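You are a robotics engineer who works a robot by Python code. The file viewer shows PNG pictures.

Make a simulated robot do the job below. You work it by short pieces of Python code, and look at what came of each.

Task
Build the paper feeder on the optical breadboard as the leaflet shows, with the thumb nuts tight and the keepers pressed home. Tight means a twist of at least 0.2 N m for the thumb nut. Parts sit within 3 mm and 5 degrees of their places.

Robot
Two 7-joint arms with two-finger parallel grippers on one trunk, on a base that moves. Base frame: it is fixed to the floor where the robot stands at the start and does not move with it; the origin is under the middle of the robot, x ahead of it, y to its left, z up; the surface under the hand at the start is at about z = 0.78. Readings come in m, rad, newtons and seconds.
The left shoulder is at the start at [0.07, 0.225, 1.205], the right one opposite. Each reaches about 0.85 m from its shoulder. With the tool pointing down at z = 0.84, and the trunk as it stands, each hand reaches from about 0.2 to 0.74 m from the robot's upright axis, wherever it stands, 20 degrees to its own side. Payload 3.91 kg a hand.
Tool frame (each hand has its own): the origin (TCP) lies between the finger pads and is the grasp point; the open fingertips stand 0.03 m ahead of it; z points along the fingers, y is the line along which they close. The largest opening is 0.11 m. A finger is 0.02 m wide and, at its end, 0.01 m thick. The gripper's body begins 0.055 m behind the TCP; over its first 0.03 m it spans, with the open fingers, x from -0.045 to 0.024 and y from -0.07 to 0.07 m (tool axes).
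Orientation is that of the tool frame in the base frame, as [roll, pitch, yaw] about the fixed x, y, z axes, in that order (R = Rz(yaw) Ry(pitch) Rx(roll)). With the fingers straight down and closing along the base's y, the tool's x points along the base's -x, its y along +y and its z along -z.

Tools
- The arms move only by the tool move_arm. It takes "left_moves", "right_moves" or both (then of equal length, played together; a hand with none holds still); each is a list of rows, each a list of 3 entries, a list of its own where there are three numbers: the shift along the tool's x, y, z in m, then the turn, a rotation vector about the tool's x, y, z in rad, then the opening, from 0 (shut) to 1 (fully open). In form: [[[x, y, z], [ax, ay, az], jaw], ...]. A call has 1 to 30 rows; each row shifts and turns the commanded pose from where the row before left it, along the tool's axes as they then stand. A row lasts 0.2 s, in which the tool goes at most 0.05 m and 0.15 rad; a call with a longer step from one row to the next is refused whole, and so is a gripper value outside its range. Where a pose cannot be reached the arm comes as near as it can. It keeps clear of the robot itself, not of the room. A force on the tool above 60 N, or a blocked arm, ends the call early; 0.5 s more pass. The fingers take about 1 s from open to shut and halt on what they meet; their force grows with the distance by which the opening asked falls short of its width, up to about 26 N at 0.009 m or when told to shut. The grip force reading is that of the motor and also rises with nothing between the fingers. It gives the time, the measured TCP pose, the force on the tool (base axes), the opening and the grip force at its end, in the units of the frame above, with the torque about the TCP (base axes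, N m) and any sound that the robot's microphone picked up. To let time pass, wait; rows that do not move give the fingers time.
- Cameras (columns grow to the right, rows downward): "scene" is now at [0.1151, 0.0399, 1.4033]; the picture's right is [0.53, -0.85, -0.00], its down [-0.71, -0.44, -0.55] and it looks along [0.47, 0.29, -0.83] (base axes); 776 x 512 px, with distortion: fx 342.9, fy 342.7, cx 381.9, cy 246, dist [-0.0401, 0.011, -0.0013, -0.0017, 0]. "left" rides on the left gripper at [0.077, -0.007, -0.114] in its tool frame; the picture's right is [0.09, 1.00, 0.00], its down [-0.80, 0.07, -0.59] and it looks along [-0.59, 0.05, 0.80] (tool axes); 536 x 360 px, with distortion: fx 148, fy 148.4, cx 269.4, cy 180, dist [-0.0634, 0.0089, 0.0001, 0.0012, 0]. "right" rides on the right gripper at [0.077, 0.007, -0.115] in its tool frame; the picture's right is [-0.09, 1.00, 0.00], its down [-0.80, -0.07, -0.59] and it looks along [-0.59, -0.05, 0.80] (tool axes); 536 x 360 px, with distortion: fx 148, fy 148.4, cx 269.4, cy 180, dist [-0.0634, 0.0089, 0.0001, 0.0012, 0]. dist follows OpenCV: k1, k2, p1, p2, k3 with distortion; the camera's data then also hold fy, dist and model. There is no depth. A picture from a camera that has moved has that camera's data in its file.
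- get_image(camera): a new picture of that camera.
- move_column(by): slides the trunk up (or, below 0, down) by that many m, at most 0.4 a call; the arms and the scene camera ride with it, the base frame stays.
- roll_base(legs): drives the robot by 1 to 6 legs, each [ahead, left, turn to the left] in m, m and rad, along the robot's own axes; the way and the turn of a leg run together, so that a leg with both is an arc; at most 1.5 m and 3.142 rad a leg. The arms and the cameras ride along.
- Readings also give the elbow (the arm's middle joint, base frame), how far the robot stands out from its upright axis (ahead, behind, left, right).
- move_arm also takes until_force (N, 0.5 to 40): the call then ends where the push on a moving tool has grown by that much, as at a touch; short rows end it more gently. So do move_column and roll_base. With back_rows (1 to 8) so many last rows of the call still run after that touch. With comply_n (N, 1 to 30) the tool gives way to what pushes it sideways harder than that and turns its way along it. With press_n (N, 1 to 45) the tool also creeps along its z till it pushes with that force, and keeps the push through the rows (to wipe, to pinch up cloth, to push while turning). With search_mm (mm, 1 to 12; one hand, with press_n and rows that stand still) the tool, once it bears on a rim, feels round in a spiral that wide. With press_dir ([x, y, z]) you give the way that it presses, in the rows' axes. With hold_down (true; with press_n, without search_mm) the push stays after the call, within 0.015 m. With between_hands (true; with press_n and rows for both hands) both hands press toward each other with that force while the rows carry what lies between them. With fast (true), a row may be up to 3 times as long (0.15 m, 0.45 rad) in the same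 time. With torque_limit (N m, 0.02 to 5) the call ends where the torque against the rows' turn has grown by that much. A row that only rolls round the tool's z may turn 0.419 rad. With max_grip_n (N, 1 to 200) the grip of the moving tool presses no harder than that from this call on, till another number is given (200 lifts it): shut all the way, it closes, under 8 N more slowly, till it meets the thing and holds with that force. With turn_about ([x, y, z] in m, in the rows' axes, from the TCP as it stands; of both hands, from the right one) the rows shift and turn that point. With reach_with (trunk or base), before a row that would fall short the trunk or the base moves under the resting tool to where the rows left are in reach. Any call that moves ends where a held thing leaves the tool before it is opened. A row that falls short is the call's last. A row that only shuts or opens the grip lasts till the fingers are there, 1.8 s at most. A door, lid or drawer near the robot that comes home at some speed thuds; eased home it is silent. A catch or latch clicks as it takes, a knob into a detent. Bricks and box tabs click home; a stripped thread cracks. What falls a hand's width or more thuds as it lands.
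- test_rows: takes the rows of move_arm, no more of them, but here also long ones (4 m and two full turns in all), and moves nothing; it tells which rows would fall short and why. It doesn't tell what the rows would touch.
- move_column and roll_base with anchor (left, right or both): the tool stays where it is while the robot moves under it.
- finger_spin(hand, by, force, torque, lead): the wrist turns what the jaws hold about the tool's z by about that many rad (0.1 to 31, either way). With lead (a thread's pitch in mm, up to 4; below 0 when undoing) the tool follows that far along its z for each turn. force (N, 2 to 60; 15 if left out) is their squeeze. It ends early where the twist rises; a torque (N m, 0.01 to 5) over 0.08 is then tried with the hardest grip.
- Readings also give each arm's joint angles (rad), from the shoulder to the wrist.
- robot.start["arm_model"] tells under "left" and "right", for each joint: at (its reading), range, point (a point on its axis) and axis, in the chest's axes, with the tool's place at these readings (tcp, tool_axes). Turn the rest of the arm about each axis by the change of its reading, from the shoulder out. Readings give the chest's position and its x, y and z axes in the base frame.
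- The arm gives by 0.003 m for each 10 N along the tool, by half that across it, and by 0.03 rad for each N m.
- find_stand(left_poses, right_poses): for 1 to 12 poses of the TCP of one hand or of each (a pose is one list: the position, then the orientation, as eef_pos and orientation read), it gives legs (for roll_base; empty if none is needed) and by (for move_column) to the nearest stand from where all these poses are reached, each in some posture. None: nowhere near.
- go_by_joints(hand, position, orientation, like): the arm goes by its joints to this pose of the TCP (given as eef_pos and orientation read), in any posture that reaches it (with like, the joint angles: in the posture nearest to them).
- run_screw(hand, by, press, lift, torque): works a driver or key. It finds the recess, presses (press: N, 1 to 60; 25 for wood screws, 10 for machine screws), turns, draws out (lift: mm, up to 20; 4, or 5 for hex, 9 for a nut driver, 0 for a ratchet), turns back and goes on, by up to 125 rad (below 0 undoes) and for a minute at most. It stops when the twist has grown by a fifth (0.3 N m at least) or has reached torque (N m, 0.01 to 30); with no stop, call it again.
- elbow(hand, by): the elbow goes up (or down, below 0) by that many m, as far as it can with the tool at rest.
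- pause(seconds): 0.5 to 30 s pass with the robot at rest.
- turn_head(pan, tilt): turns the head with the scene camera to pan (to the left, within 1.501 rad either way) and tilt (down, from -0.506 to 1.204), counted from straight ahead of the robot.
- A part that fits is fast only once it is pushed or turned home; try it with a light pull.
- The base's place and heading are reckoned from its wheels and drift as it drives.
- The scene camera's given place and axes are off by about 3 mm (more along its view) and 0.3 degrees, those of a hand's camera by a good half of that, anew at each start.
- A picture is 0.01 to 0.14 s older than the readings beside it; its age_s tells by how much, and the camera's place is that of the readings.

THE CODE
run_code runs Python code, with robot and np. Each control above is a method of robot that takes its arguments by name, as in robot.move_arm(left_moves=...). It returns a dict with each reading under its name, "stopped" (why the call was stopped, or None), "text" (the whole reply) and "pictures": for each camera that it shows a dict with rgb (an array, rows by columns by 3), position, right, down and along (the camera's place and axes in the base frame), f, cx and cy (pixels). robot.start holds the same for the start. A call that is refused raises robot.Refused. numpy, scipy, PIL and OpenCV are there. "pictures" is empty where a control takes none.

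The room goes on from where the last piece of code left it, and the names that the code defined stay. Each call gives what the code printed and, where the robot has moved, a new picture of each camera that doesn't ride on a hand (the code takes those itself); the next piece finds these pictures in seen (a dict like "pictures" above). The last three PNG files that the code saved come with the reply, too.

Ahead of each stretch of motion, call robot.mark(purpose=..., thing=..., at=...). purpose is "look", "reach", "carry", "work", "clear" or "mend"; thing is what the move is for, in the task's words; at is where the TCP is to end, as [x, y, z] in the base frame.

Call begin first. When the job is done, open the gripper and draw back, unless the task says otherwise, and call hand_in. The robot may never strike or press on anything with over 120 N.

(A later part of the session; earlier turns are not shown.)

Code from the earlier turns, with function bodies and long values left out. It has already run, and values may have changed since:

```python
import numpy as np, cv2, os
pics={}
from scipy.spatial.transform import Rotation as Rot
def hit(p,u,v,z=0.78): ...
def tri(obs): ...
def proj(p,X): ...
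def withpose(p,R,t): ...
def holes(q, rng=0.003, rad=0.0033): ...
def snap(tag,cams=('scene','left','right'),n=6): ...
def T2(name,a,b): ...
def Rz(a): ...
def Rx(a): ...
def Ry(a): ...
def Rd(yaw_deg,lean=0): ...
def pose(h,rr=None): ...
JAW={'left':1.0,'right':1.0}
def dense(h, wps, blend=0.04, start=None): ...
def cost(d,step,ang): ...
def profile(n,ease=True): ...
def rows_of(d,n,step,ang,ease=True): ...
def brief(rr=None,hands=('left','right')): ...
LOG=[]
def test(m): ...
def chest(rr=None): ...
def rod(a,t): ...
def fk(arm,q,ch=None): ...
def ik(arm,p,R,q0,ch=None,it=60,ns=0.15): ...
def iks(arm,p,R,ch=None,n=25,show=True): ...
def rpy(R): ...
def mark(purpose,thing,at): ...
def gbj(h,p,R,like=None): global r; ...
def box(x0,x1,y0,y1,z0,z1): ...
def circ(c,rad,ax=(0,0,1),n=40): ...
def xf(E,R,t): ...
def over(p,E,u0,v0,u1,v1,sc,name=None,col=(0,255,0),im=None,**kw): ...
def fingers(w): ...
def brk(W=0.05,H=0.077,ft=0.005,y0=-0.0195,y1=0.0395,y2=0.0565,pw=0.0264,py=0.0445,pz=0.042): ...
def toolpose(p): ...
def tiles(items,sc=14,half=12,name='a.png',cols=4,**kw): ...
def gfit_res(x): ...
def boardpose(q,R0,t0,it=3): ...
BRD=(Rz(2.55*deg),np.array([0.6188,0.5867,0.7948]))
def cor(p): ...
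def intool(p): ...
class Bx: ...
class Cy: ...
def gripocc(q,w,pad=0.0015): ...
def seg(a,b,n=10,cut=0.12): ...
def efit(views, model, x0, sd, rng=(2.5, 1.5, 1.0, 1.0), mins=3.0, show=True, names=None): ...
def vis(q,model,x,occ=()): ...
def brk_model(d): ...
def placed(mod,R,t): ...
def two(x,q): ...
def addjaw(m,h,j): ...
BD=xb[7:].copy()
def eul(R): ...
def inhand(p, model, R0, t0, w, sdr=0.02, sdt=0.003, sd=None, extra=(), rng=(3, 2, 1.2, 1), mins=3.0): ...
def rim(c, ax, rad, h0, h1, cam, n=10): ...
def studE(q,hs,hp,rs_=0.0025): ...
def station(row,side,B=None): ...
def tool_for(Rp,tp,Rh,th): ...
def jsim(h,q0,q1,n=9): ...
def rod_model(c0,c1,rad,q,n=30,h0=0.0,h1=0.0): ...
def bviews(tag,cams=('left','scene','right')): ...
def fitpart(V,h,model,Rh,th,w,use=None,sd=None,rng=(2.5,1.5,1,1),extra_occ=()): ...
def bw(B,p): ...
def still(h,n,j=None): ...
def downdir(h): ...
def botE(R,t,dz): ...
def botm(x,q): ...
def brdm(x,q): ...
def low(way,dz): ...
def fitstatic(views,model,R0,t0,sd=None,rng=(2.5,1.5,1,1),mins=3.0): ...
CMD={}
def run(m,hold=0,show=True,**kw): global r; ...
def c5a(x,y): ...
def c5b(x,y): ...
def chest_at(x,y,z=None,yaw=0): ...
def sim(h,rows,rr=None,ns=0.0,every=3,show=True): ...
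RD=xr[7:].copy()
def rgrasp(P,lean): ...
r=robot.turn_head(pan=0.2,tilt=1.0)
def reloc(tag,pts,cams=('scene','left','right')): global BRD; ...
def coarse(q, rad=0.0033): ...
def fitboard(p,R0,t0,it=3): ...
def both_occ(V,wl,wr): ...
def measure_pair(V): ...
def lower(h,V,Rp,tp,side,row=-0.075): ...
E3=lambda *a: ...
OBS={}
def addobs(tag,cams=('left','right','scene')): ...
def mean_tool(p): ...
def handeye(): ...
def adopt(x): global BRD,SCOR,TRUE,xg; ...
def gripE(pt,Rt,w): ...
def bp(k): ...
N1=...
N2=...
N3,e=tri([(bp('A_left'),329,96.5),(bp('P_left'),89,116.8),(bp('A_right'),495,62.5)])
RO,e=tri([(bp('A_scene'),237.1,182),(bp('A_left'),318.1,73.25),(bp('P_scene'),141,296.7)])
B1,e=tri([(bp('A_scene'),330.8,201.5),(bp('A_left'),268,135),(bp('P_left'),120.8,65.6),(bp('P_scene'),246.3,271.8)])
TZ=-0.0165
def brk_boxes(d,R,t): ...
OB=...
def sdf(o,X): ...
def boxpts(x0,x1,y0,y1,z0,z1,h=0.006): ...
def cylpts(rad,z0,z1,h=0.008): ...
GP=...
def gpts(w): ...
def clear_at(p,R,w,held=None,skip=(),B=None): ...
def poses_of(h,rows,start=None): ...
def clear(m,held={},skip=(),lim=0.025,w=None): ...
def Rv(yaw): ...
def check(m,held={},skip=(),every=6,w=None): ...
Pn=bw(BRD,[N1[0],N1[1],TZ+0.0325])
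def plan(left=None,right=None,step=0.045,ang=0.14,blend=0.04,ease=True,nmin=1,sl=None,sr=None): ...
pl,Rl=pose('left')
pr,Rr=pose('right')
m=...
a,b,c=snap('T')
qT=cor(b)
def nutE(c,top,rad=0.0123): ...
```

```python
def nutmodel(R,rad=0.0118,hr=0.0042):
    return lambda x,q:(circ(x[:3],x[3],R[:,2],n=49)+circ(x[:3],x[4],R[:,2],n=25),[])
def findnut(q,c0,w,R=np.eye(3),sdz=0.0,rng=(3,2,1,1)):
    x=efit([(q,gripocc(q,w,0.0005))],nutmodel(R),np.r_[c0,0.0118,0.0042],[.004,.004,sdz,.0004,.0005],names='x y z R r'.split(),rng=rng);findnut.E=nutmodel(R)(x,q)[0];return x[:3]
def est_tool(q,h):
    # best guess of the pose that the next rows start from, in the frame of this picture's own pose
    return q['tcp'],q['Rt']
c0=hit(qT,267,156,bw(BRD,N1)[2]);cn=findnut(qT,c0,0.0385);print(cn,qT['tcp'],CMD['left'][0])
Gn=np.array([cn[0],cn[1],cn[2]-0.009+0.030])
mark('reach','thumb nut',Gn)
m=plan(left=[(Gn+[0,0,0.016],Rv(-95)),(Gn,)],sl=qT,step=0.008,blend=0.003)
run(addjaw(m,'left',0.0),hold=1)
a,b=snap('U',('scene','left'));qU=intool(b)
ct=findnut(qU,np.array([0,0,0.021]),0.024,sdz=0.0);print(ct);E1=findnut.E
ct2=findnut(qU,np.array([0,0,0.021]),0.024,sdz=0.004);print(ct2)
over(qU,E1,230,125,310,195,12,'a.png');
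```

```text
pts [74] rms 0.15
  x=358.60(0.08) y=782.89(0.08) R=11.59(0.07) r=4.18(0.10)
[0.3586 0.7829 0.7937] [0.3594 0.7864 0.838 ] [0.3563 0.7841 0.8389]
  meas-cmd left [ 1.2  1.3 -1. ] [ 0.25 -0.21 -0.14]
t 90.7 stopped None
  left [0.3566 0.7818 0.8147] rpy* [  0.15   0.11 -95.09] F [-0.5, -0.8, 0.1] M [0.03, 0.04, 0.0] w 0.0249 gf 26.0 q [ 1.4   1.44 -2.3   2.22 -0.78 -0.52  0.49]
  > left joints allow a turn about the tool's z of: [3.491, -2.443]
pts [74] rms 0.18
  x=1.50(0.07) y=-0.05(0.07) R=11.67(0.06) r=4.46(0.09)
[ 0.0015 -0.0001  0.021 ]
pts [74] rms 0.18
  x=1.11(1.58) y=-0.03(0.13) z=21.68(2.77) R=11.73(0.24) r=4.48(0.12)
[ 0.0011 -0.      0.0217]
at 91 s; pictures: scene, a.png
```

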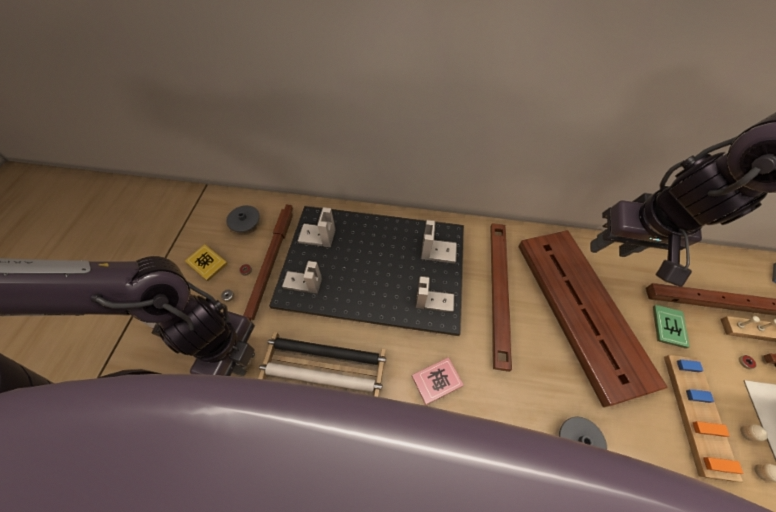

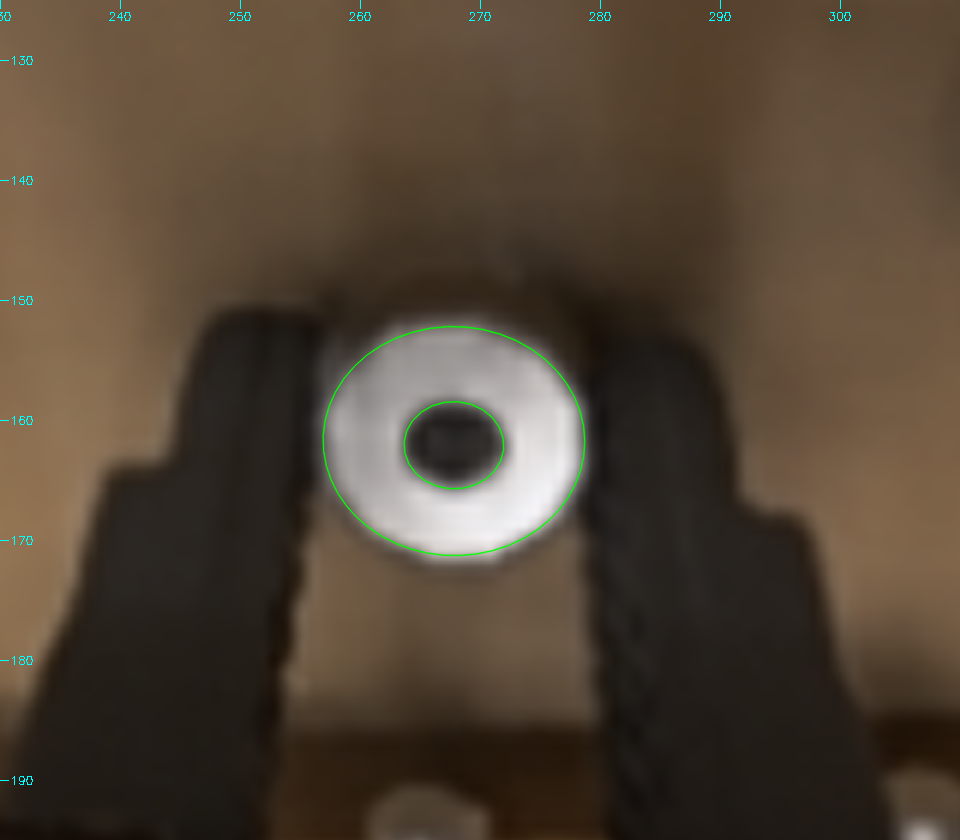

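```python
NT=np.array([0.0013,0,0.0213])
def nutpts(NT): return cylpts(0.0125,NT[2],NT[2]+0.012,0.004)+[NT[0],NT[1],0]
def studpos(row,side,z): return bw(BRD,[0.05 if row=='rear' else -0.075,side*0.1625,z])
Rt=Rv(22);Ph=studpos('front',1,0.038)-Rt@NT
p0=CMD['left'][0]
m=plan(left=[(p0+[0,-0.003,0.05],),([0.45,0.745,0.895],Rv(-45)),(Ph+[0,0,0.025],Rt),(Ph,)],step=0.04)
check(m,held={'left':nutpts(NT)},w={'left':0.025})
```

```text
18 rows: every row is in reach
 clearance left {'fing-FL': (10, 16), 'held-table': (11, 0), 'fing-table': (15, 0), 'held-FL': (16, 17), 'cam-roll': (16, 0), 'fing-rack': (20, 0), 'held-rack': (21, 1)}
   5 [0.418 0.755 0.887] [ 1.58  1.33 -2.12  2.26 -1.13 -0.35  1.38] e 0.000 elbow [0.29 0.98 1.27]
   11 [0.489 0.742 0.891] [ 1.56  1.14 -2.02  2.06 -1.16 -0.22  2.22] e 0.000 elbow [0.34 0.96 1.27]
   17 [0.537 0.739 0.859] [ 1.46  1.   -1.97  1.83 -1.11 -0.19  2.77] e 0.000 elbow [0.37 0.93 1.25]
at 91 s; pictures: scene
```

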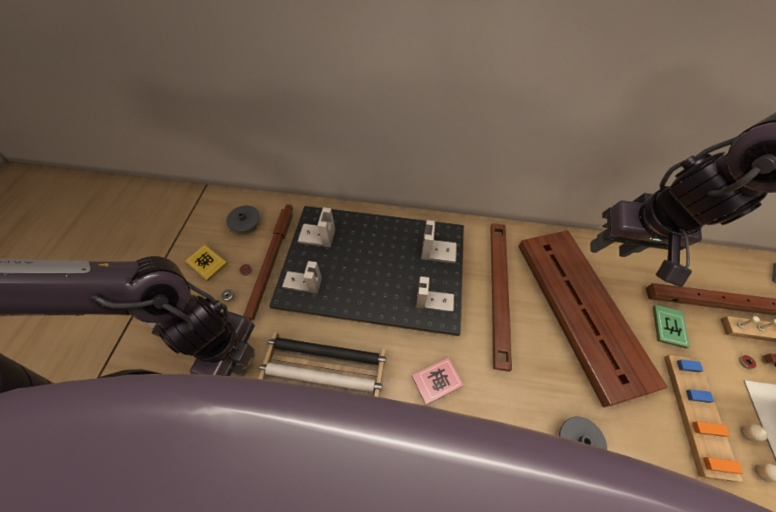

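```python
mark('carry','thumb nut',Ph-[0,0,0.006])
run(m,hold=1)
a,b,c=snap('V');V=bviews('V')
def nutcheck(V,h,NT,side,row):
    q=V[h];ct=findnut(intool(pics[[k for k in pics if pics[k]['rgb'] is q['rgb']][0]]),NT,0.025);cb=q['tcp']+q['Rt']@ct
    tgt=np.array([0.05 if row=='rear' else -0.075,side*0.1625]);print('nut in tool',ct*1000,'in board',cb*1000,'off',(cb[:2]-tgt)*1000,'tool tilt',np.round(np.degrees(q['Rt'][:2,2]),2))
    E=circ(cb,0.0117)+circ(cb,0.0044)+circ([*tgt,0.011],0.003)+circ([*tgt,0.021],0.003)
    tiles([(V[c],*proj(V[c],cb-[0,0,0.008])[0],E) for c in V],sc=[10,10,10][0],half=26,cols=3,gamma=0.7);return ct,cb
ct,cb=nutcheck(V,'left',NT,1,'front')
```

```text
meas-cmd left [ 0.1 -1.4 -2. ] [ 0.13 -0.39 -0.08]
t 94.9 stopped None
  left [0.5395 0.7379 0.8556] rpy* [-0.09 -0.52 21.92] F [0.2, 0.2, -0.5] M [-0.01, 0.02, 0.0] w 0.0249 gf 25.9 q [ 1.37  1.01 -1.86  1.83 -1.14 -0.23  2.74]
  > left joints allow a turn about the tool's z of: [5.934, -0.349]
holes 81 rms 0.08 board [0.6197 0.5815 0.7973] rpy [ 0.2  -0.17  2.32]
holes 111 rms 0.11 board [0.6206 0.5798 0.7977] rpy [ 0.07 -0.15  2.33]
holes 47 rms 0.16 board [0.6211 0.5788 0.7975] rpy [-0.12 -0.17  2.29]
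pts [59] rms 0.24
  x=1.07(0.09) y=0.13(0.10) R=12.68(0.08) r=4.15(0.13)
nut in tool [ 1.068   0.1344 21.3   ] in board [-74.9683 161.2306  36.8782] off [ 0.0317 -1.2694] tool tilt [ 0.28 -0.02]
at 95 s; pictures: scene, a.png
```

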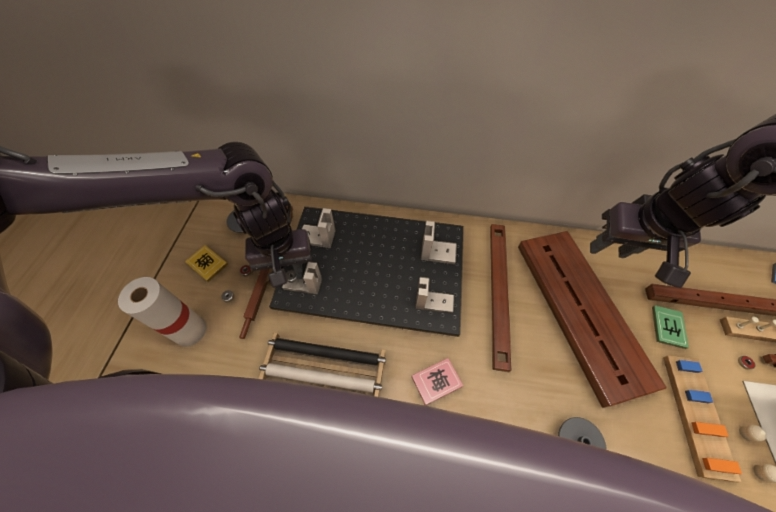

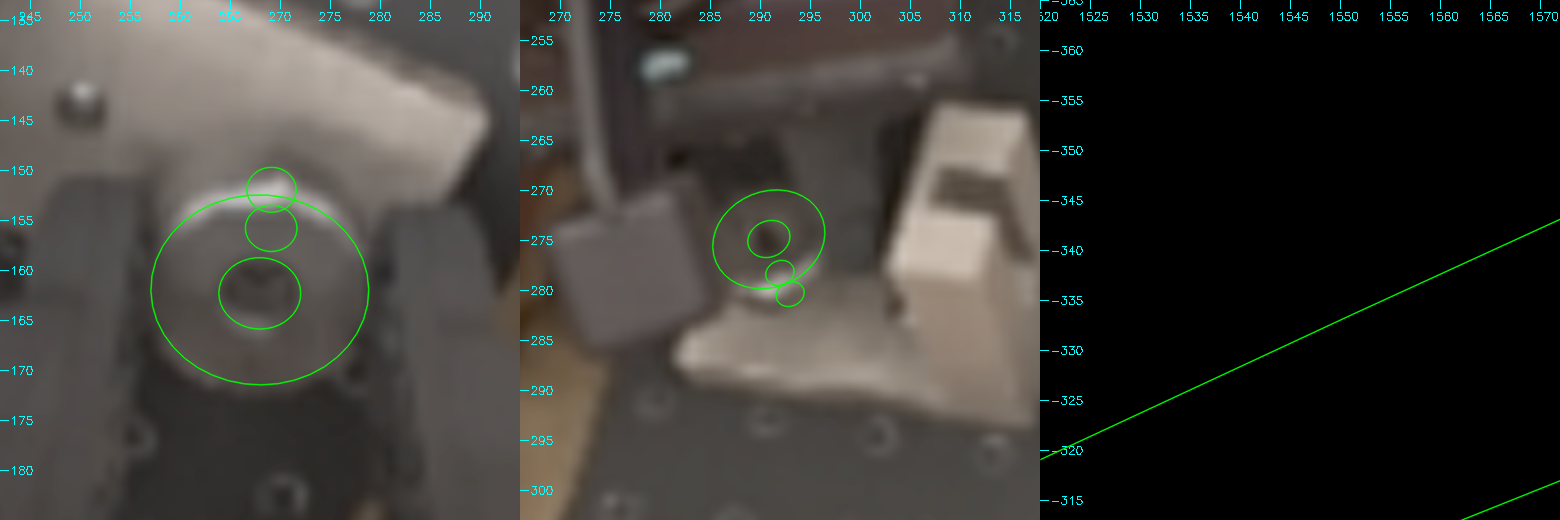

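```python
def nutlower(h,V,cb,side,row,depth=0.012,F=4):
    q=V[h];tgt=np.array([0.05 if row=='rear' else -0.075,side*0.1625,cb[2]-0.001]);ct=q['Rt'].T@(cb-q['tcp'])
    z=q['Rt'][:,2];ax=np.cross(z,[0,0,-1]);Rn=Rot.from_rotvec(ax).as_matrix()@q['Rt'];p1=tgt-Rn@ct
    mark('carry','thumb nut',bw(BRD,p1-[0,0,0.004]))
    run(plan(**{h:[(p1,Rn),(p1-[0,0,depth],)],'s'+h[0]:q},step=0.0015,blend=0.0003,ease=False),until_force=F)
nutlower('left',V,cb,1,'front')
a,b=snap('W',('scene','left'));V=bviews('W',('left','scene'));ct,cb=nutcheck(V,'left',NT,1,'front')
```

```text
t 97.0 stopped stopped in row 8 (left hand): the force on the tool changed by as much as was asked; the commanded pose now lies on the row's line, as far along as the tool got
  left [0.5411 0.7414 0.8517] rpy* [ 0.09  0.06 21.92] F [-0.5, 0.5, -0.2] M [0.01, -0.02, 0.0] w 0.0249 gf 26.0 q [ 1.36  1.01 -1.86  1.81 -1.14 -0.22  2.73]
  > left joints allow a turn about the tool's z of: [5.934, -0.349]
  > stopped in row 8 (left hand): the force on the tool changed by as much as was asked; the commanded pose now lies on the row's line, as far along as the tool got
holes 77 rms 0.08 board [0.6202 0.5803 0.7988] rpy [ 0.29 -0.16  2.18]
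holes 112 rms 0.11 board [0.6206 0.5799 0.7977] rpy [ 0.07 -0.15  2.34]
pts [67] rms 0.23
  x=0.02(0.09) y=-0.02(0.10) R=11.79(0.08) r=4.37(0.12)
nut in tool [ 0.0161 -0.0185 21.3   ] in board [-73.725  163.5698  32.1869] off [1.275  1.0698] tool tilt [-0.31 -0.09]
at 97 s; pictures: scene, a.png
```

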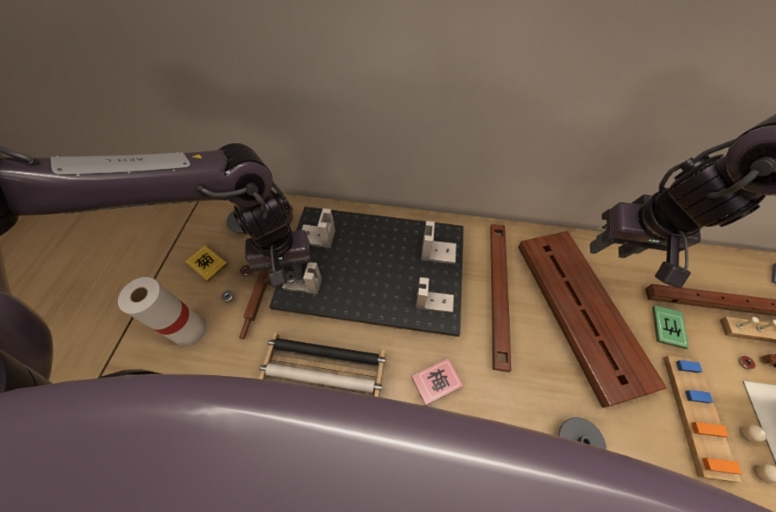

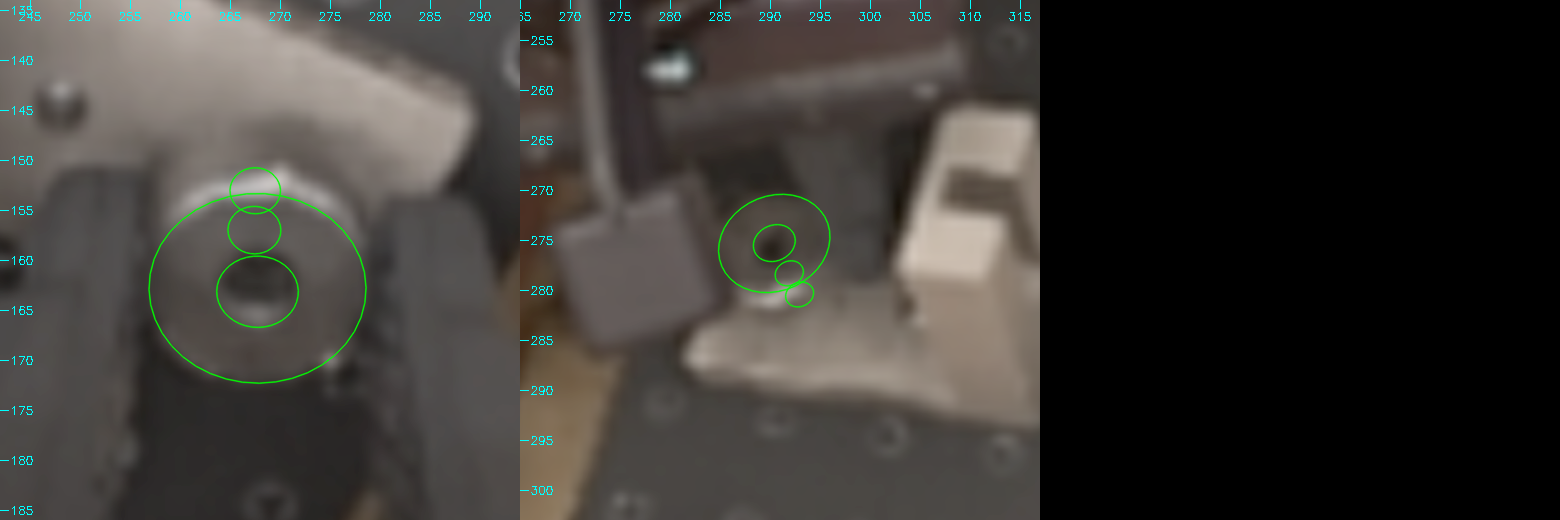

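```python
mark('work','thumb nut',pose('left')[0]-[0,0,0.001])
z0=pose('left')[0][2]
rows=[[[0,0,0],[0,0,0],0.0]]*2+[[[0,0,0],[0,0,0.39],0.0]]*14
try:
    run({'left_moves':rows},press_n=4,comply_n=3,torque_limit=0.15,turn_about=[0.0011,0,0.0])
except robot.Refused as e: print('refused',e)
a,b=snap('X',('scene','left'));V=bviews('X',('left','scene'));ct,cb=nutcheck(V,'left',NT,1,'front')
```

```text
t 101.0 stopped None
  left [0.5394 0.7407 0.8455] rpy* [ 0.15 -0.23 68.5 ] F [-0.9, 1.3, 2.9] M [-0.06, -0.05, 0.04] w 0.0248 gf 25.8 q [ 1.72  0.86 -2.38  1.84 -0.88 -0.08 -2.6 ]
  > left joints allow a turn about the tool's z of: [0.349, -5.76]
holes 46 rms 0.09 board [0.6184 0.5811 0.7982] rpy [ 0.25 -0.05  2.3 ]
holes 110 rms 0.11 board [0.6204 0.5798 0.7979] rpy [ 0.06 -0.15  2.34]
pts [57] rms 0.21
  x=-0.22(0.10) y=0.24(0.11) R=11.71(0.08) r=4.15(0.21)
nut in tool [-0.216   0.2408 21.3   ] in board [-74.3119 164.7266  25.8826] off [0.6881 2.2266] tool tilt [-0.09  0.12]
at 101 s; pictures: scene, a.png
```

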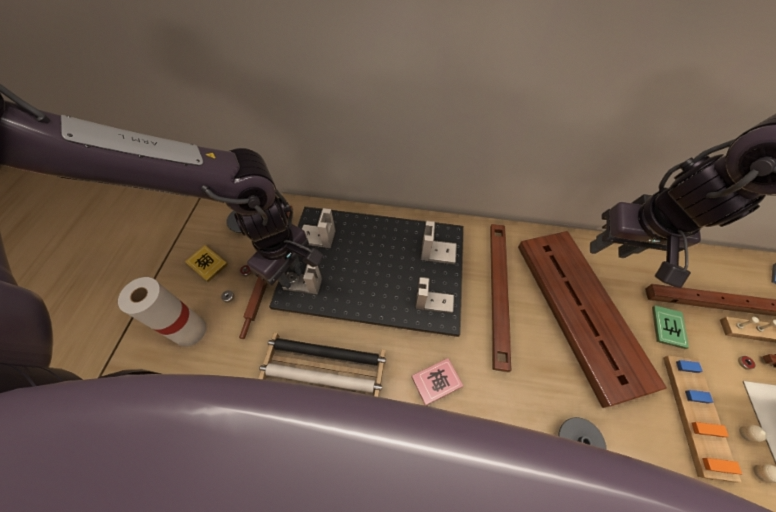

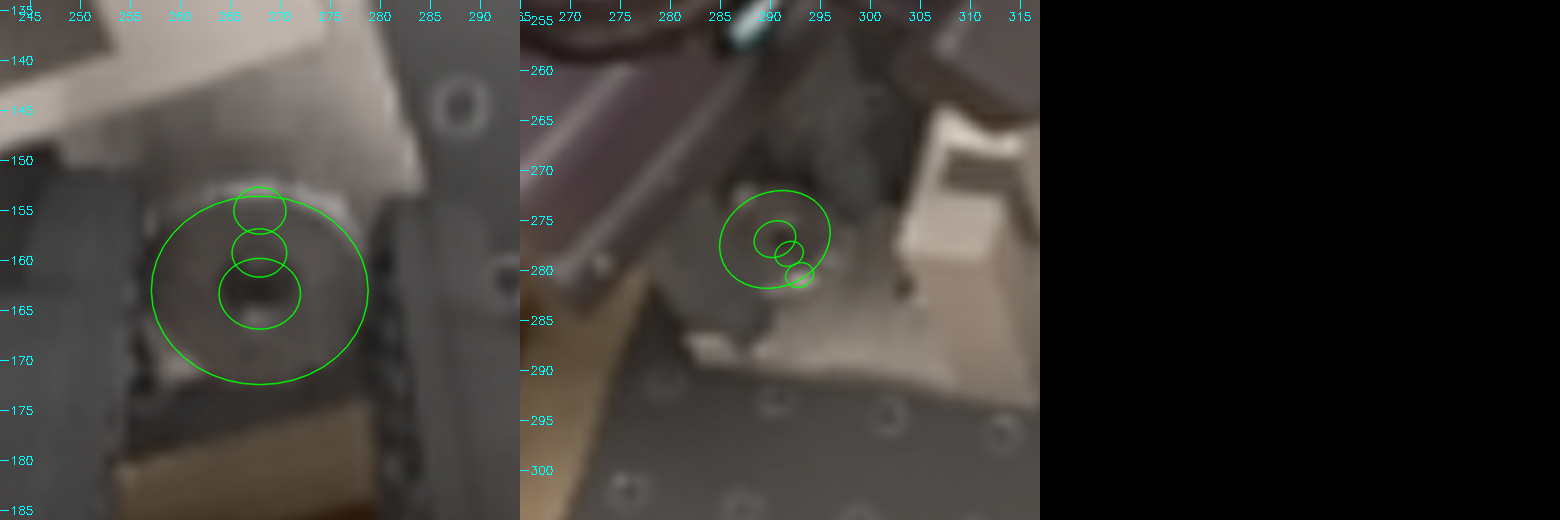

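```python
def spin(h,by=31,torque=0.3,lead=1.0,force=15):
    global r
    r=robot.finger_spin(hand=h,by=by,force=force,torque=torque,lead=lead);LOG.append({k:v for k,v in r.items() if k!='pictures'});CMD.pop(h,None);JAW[h]=r[h+'_grip_width']/0.11;brief(hands=[h])
q=V['left'];print(q['tcp'])
d=np.array([-0.075,0.1625,q['tcp'][2]+0.0005])
mark('work','thumb nut',bw(BRD,d-[0,0,0.004]))
m=still('left',1,0.30);JAW['left']=0.30
m['left_moves']+=plan(left=[(d,)],sl=q,ease=False)['left_moves']
run(m)
spin('left')
a,b=snap('Y',('scene','left'));V=bviews('Y',('left','scene'));print(V['left']['tcp'])
E=circ([-0.075,0.1625,0.023],0.0118)+circ([-0.075,0.1625,0.023],0.0042)
tiles([(V[c],*proj(V[c],[-0.075,0.1625,0.02])[0],E) for c in V],sc=12,half=30,cols=2,gamma=0.7)
```

```text
[-0.0741  0.1644  0.0472]
  meas-cmd left [-0.7 -1.9 -0.5] [0.07 0.03 0.63]
t 102.1 stopped None
  left [0.5379 0.7369 0.8455] rpy* [ 0.21 -0.29 69.13] F [0.7, 0.7, 0.2] M [0.02, 0.01, 0.01] w 0.0327 gf 0.0 q [ 1.71  0.86 -2.37  1.84 -0.88 -0.09 -2.58]
  > left joints allow a turn about the tool's z of: [0.349, -5.76]
t 171.6 stopped None
  left [0.5387 0.7409 0.8418] rpy* [-0.44 -0.06 69.25] F [1.2, 0.7, 0.8] M [0.01, 0.0, 0.01] w 0.0387 gf 0.0 q [ 0.92  1.02 -1.34  1.77 -1.29 -0.39 -2.84]
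  > fingers rolled: 18.85
  > strokes: 7
holes 42 rms 0.09 board [0.6189 0.5802 0.7981] rpy [0.23 0.   2.28]
holes 111 rms 0.13 board [0.6205 0.5799 0.7976] rpy [-0.05 -0.23  2.29]
[-0.0754  0.1632  0.0437]
at 172 s; pictures: scene, a.png
```

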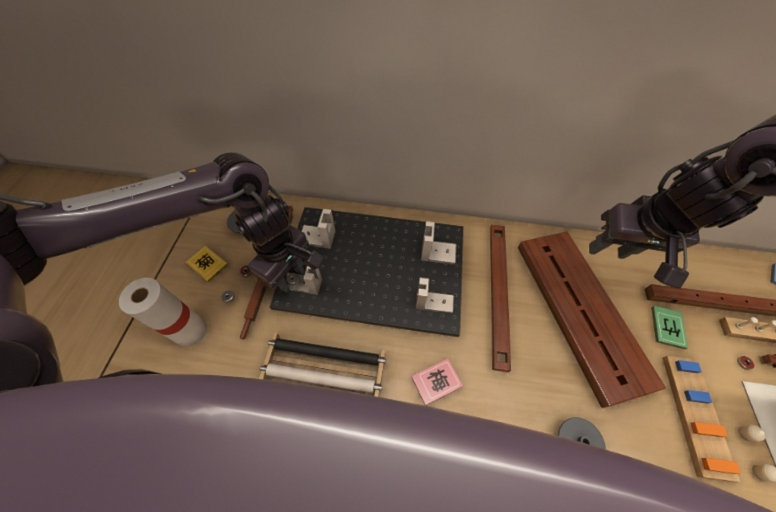

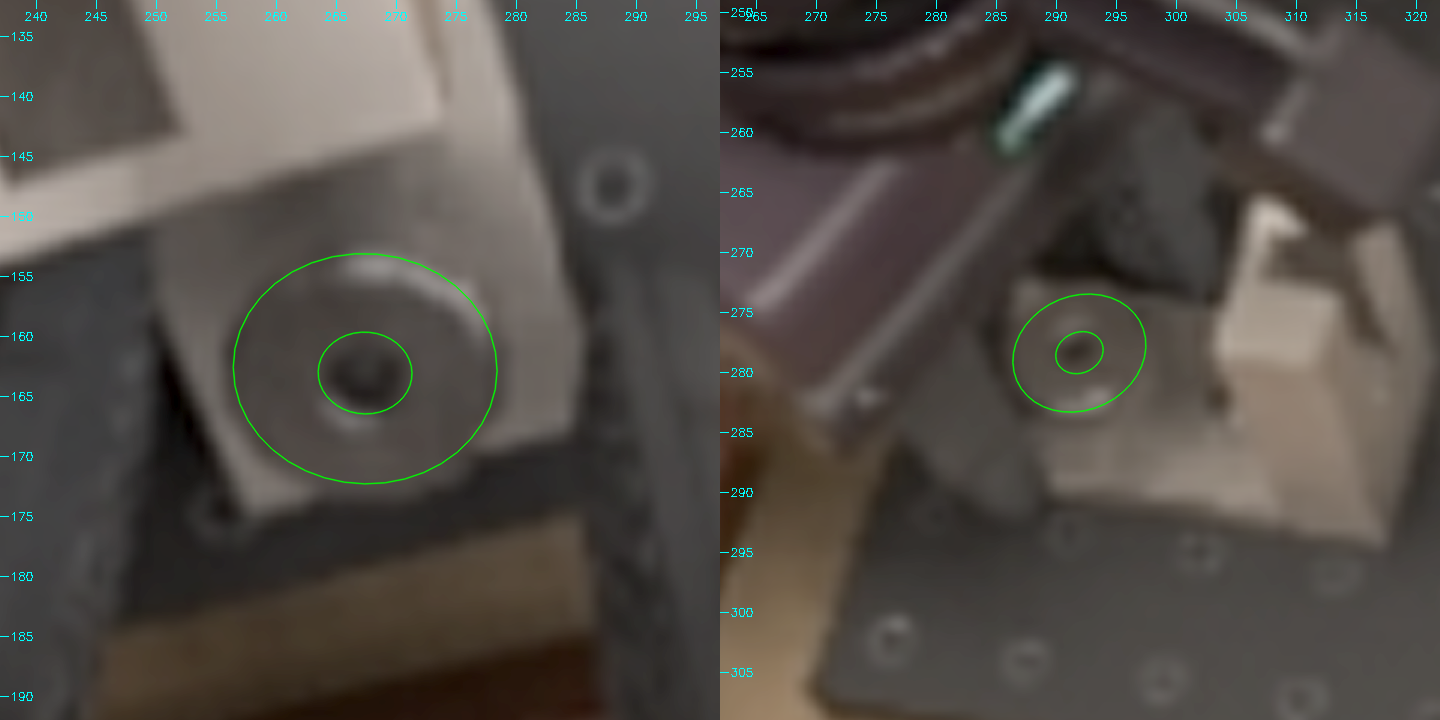

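```python
spin('left',by=16)
print(r['text'])
a,b=snap('Y',('scene','left'));V=bviews('Y',('left','scene'));print(V['left']['tcp'])
tiles([(V[c],*proj(V[c],[-0.075,0.1625,0.02])[0],E) for c in V],sc=12,half=30,cols=2,gamma=0.7)
```

```text
t 232.8 stopped None
  left [0.5385 0.7407 0.8416] rpy* [-0.72 -0.29 79.68] F [0.8, -0.3, 0.3] M [0.02, -0.01, -0.02] w 0.0393 gf 0.0 q [ 0.83  1.   -1.21  1.76 -1.34 -0.44 -2.68]
  > fingers rolled: 12.392
  > strokes: 7
clock: 232.8
left_eef_pos: [0.5385, 0.7407, 0.8416]
left_orientation: [-3.129, 0.005, -1.751]
left_wrist_force: [0.8, -0.3, 0.3]
left_mean force: [-0.01, 0.3, -0.32]
left_moment: [0.02, -0.01, -0.02]
left_grip_width: 0.0393
left_gripper_force: 0.0
left_joint angles: [0.826, 1.004, -1.208, 1.759, -1.337, -0.435, -2.681]
left_elbow: [0.332, 0.9398, 1.1683]
right_eef_pos: [0.6198, 0.1592, 0.997]
right_orientation: [3.14, 0.244, -3.137]
right_wrist_force: [-0.1, 1.4, 1.2]
right_mean force: [0.06, -0.17, 0.17]
right_moment: [-0.01, 0.01, -0.01]
right_grip_width: 0.0387
right_gripper_force: 0.0
right_joint angles: [1.677, 1.138, -1.785, 1.862, -1.255, -0.15, 2.264]
right_elbow: [0.3311, -0.0167, 1.2924]
trunk travel left (down, up): [-0.777, 0.163]
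robot x, y, heading: [0.1222, 0.4698, -0.008]
stands out: [0.53, 0.265, 0.543, 0.561]
chest position: [0.1263, 0.4715, 1.282]
chest axes: [[0.9999, -0.0101, -0.0037], [0.0101, 0.9999, 0.0002], [0.0037, -0.0002, 1.0]]
head pan, tilt: [0.202, 0.998]
fingers rolled: 12.392
strokes: 7
holes 35 rms 0.11 board [0.6182 0.58   0.7976] rpy [0.26 0.12 2.3 ]
holes 107 rms 0.13 board [0.6205 0.5799 0.7976] rpy [-0.02 -0.23  2.3 ]
[-0.0757  0.1629  0.0434]
at 233 s; pictures: scene, a.png
```

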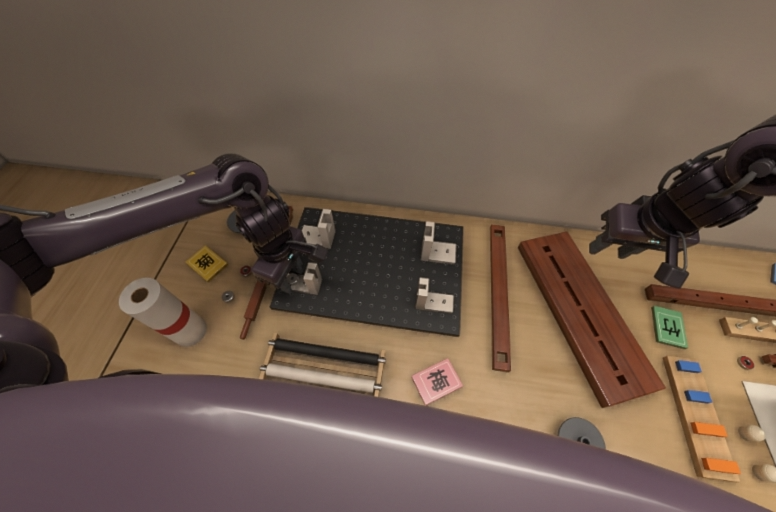

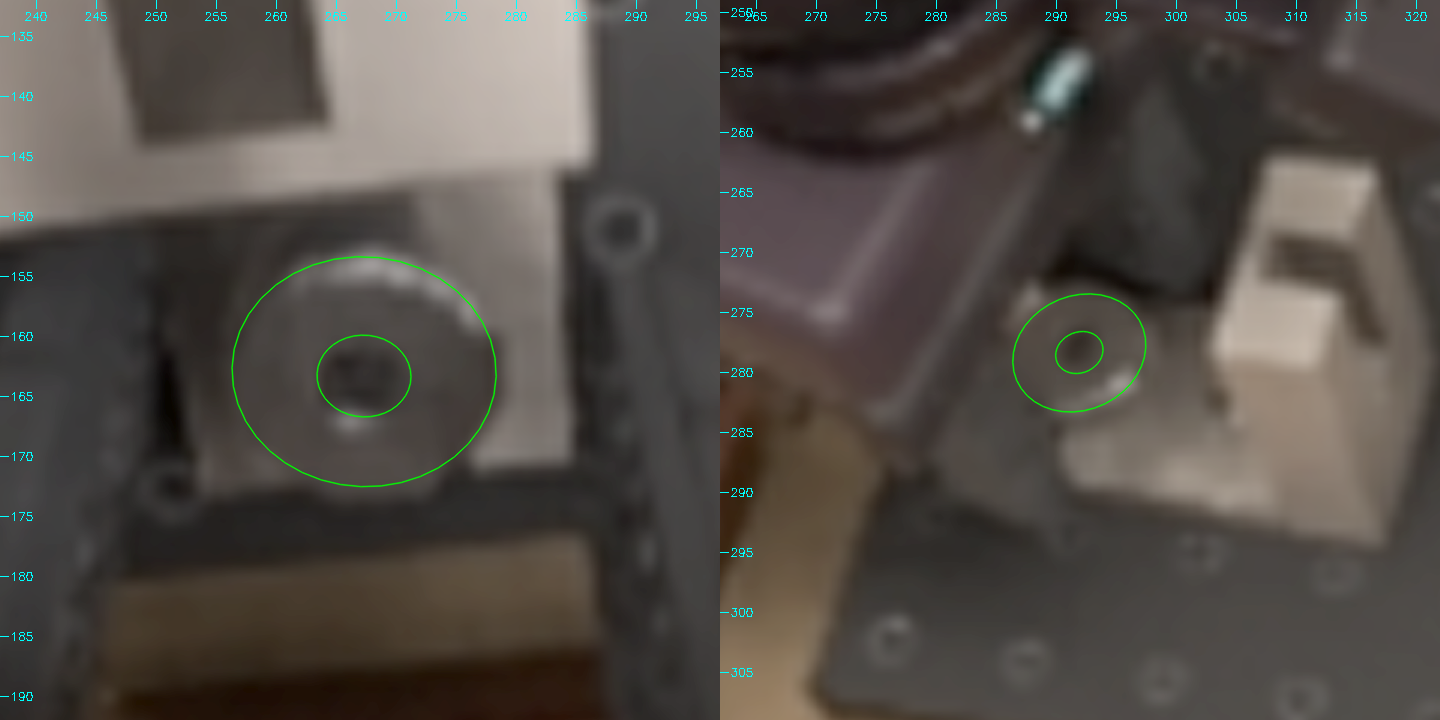

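```python
mark('work','thumb nut',pose('left')[0])
rows=[[[0,0,0],[0,0,-0.4],0.32]]*4+[[[0,0,0],[0,0,0],0.0]]
run({'left_moves':rows},hold=2,max_grip_n=200)
run({'left_moves':[[[0,0,0],[0,0,0.05],0.0]]*16},torque_limit=0.3)
print(r['text'].split('right_eef')[0])
```

```text
meas-cmd left [-1.  -1.9  0.2] [-0.04  0.11  0.35]
t 235.1 stopped None
  left [0.5375 0.7388 0.8418] rpy* [ -0.21   0.63 171.69] F [-1.3, -0.9, 0.0] M [0.09, -0.04, 0.09] w 0.0247 gf 26.1 q [ 0.84  1.   -1.23  1.76 -1.33 -0.42 -1.07]
  > left joints allow a turn about the tool's z of: [1.92, -4.014]
  meas-cmd left [-0.9 -1.8  0.3] [0.03 0.21 0.63]
t 240.0 stopped None
  left [0.5376 0.7389 0.8419] rpy* [ -0.55   0.17 126.14] F [0.1, -2.4, -4.3] M [-0.05, -0.03, 0.15] w 0.0247 gf 26.2 q [ 0.9   1.01 -1.3   1.77 -1.31 -0.4  -1.85]
  > left joints allow a turn about the tool's z of: [1.222, -4.887]
clock: 240.0
left_eef_pos: [0.5376, 0.7389, 0.8419]
left_orientation: [-3.132, -0.003, -0.94]
left_wrist_force: [0.1, -2.4, -4.3]
left_moment: [-0.05, -0.03, 0.15]
left_grip_width: 0.0247
left_gripper_force: 26.2
left_joint angles: [0.895, 1.014, -1.3, 1.766, -1.306, -0.405, -1.852]
left_elbow: [0.3357, 0.9397, 1.1769]
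at 240 s; pictures: scene
```

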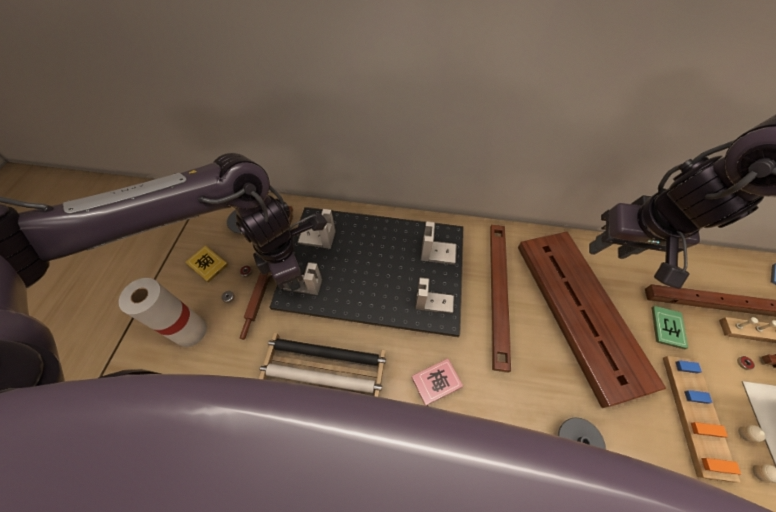

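```python
a,b=snap('Z0',('scene','left'))
for i in range(2):
    run({'left_moves':[[[0,0,0],[0,0,0.06],0.0]]*7},torque_limit=0.2)
    a,b=snap('Z%d'%(i+1),('scene','left'))
    if r['stopped']: break
tiles([(pics[k+'_left'],268,162) for k in('Z0','Z1','Z2') if k+'_left' in pics],sc=12,half=22,cols=3,gamma=0.7)
```

```text
meas-cmd left [-1.1 -1.6  0.7] [-0.39  0.21  0.46]
t 242.8 stopped None
  left [0.5374 0.7391 0.8423] rpy* [ -0.49   0.34 101.91] F [1.1, 1.8, 1.7] M [0.01, 0.07, 0.03] w 0.0246 gf 26.3 q [ 0.95  1.02 -1.37  1.77 -1.28 -0.37 -2.26]
  > left joints allow a turn about the tool's z of: [0.698, -5.236]
  meas-cmd left [-0.5 -1.6  1.2] [-0.03 -0.3   0.86]
t 245.0 stopped None
  left [0.538  0.7391 0.8428] rpy* [-1.01 -0.34 78.24] F [2.9, -1.1, 1.8] M [0.0, 0.02, 0.18] w 0.0247 gf 26.3 q [ 0.98  1.03 -1.41  1.78 -1.26 -0.37 -2.67]
  > left joints allow a turn about the tool's z of: [0.349, -5.76]
at 245 s; pictures: scene, a.png
```

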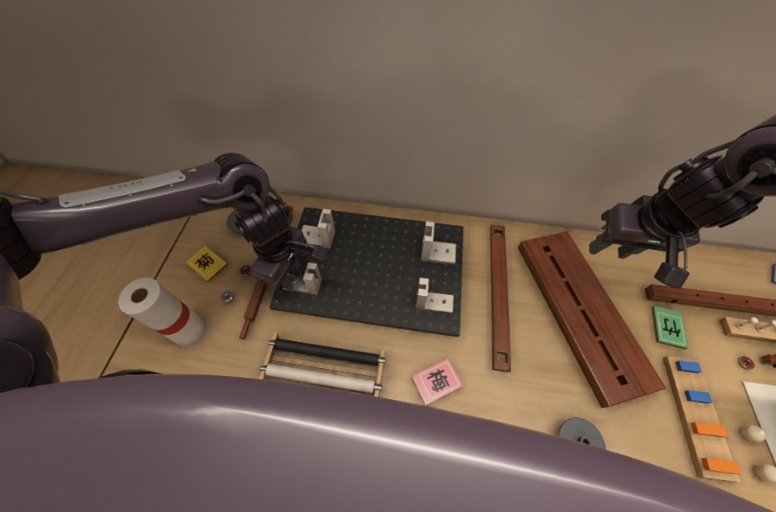

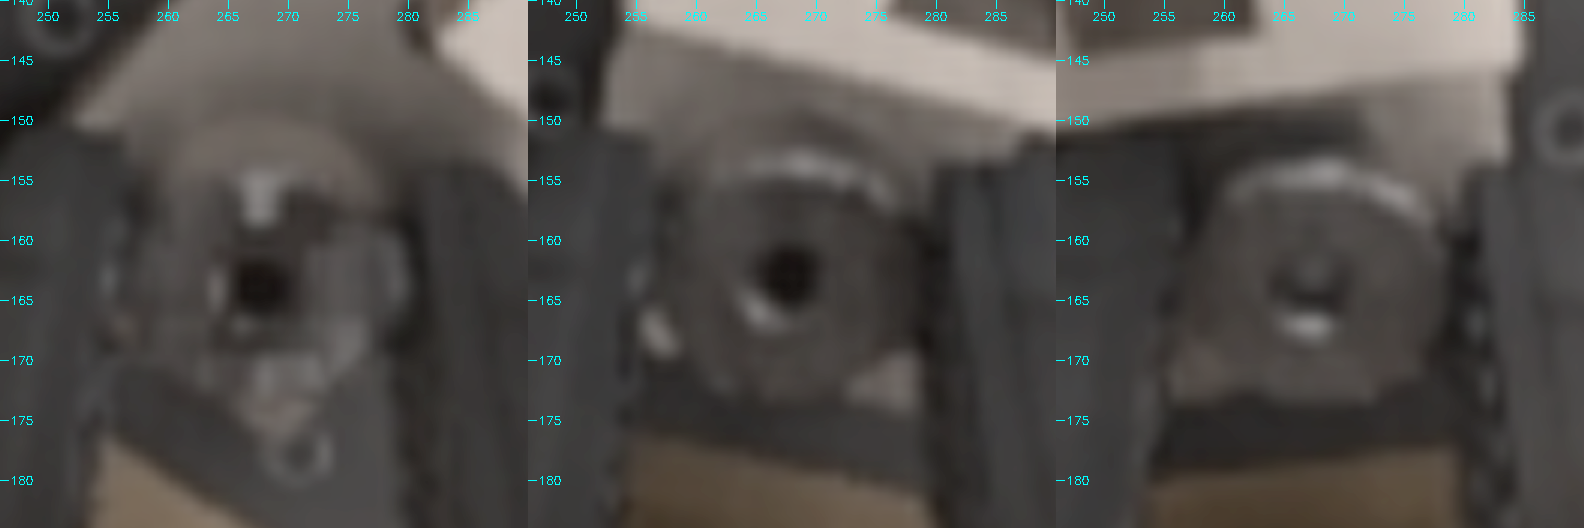

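```python
rows=[[[0,0,0],[0,0,0],0.31]]+[[[0,0,0],[0,0,-0.4],0.31]]*7+[[[0,0,0],[0,0,0],0.0]]
run({'left_moves':rows},hold=3)
print([l for l in r['text'].split('\n') if 'left_m' in l])
a,b=snap('Z3',('scene','left'))
run({'left_moves':[[[0,0,0],[0,0,0.06],0.0]]*20},torque_limit=0.2)
a,b=snap('Z4',('scene','left'))
tiles([(pics[k+'_left'],268,162) for k in('Z3','Z4')],sc=16,half=22,cols=2,gamma=0.7)
```

```text
meas-cmd left [-0.6 -1.9  0.8] [-0.19  0.06  0.51]
t 248.8 stopped None
  left [0.5379 0.7388 0.8424] rpy* [   0.61    0.34 -121.67] F [-0.8, 0.6, -0.4] M [0.01, -0.01, 0.03] w 0.0246 gf 25.8 q [ 0.85  1.01 -1.25  1.76 -1.32 -0.42  0.09]
  > left joints allow a turn about the tool's z of: [3.142, -2.967]
['left_mean force: [-1.04, 0.84, 0.63]', 'left_moment: [0.01, -0.01, 0.03]']
t 249.9 stopped stopped in row 3 (left hand): the torque grew by the amount asked; the commanded pose is now the measured one
  left [0.5381 0.739  0.8423] rpy* [   0.38    0.29 -128.32] F [0.7, 0.9, -0.3] M [0.02, 0.03, -0.08] w 0.0246 gf 25.8 q [ 0.86  1.01 -1.25  1.76 -1.32 -0.41 -0.02]
  > left joints allow a turn about the tool's z of: [2.967, -2.967]
  > stopped in row 3 (left hand): the torque grew by the amount asked; the commanded pose is now the measured one
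at 250 s; pictures: scene, a.png
```

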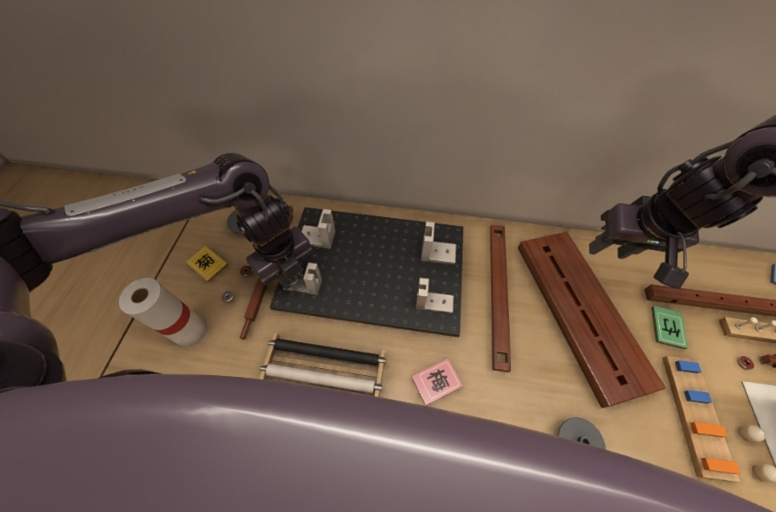

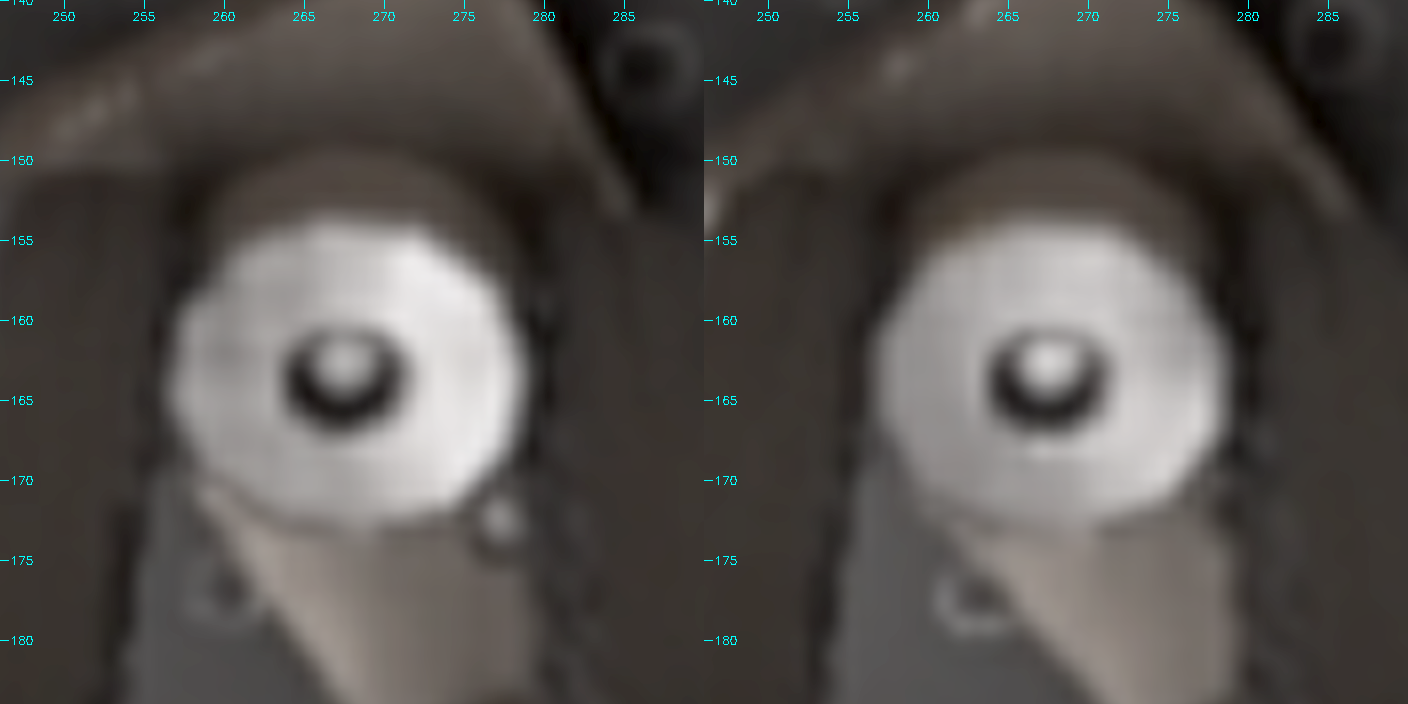

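```python
t0=r['clock']
spin('left',by=1.0,torque=0.25,force=26,lead=1.0)
print(r['text'].split('head pan')[1])
```

```text
t 263.9 stopped None
  left [0.5375 0.7393 0.8429] rpy* [ -0.44   0.34 172.09] F [-0.6, -0.9, 0.1] M [0.02, 0.02, 0.02] w 0.0387 gf 0.1 q [ 0.82  1.   -1.19  1.76 -1.35 -0.44 -1.06]
  > fingers rolled: 0.995
  > strokes: 2
, tilt: [0.202, 0.998]
fingers rolled: 0.995
strokes: 2
at 264 s; pictures: scene
```

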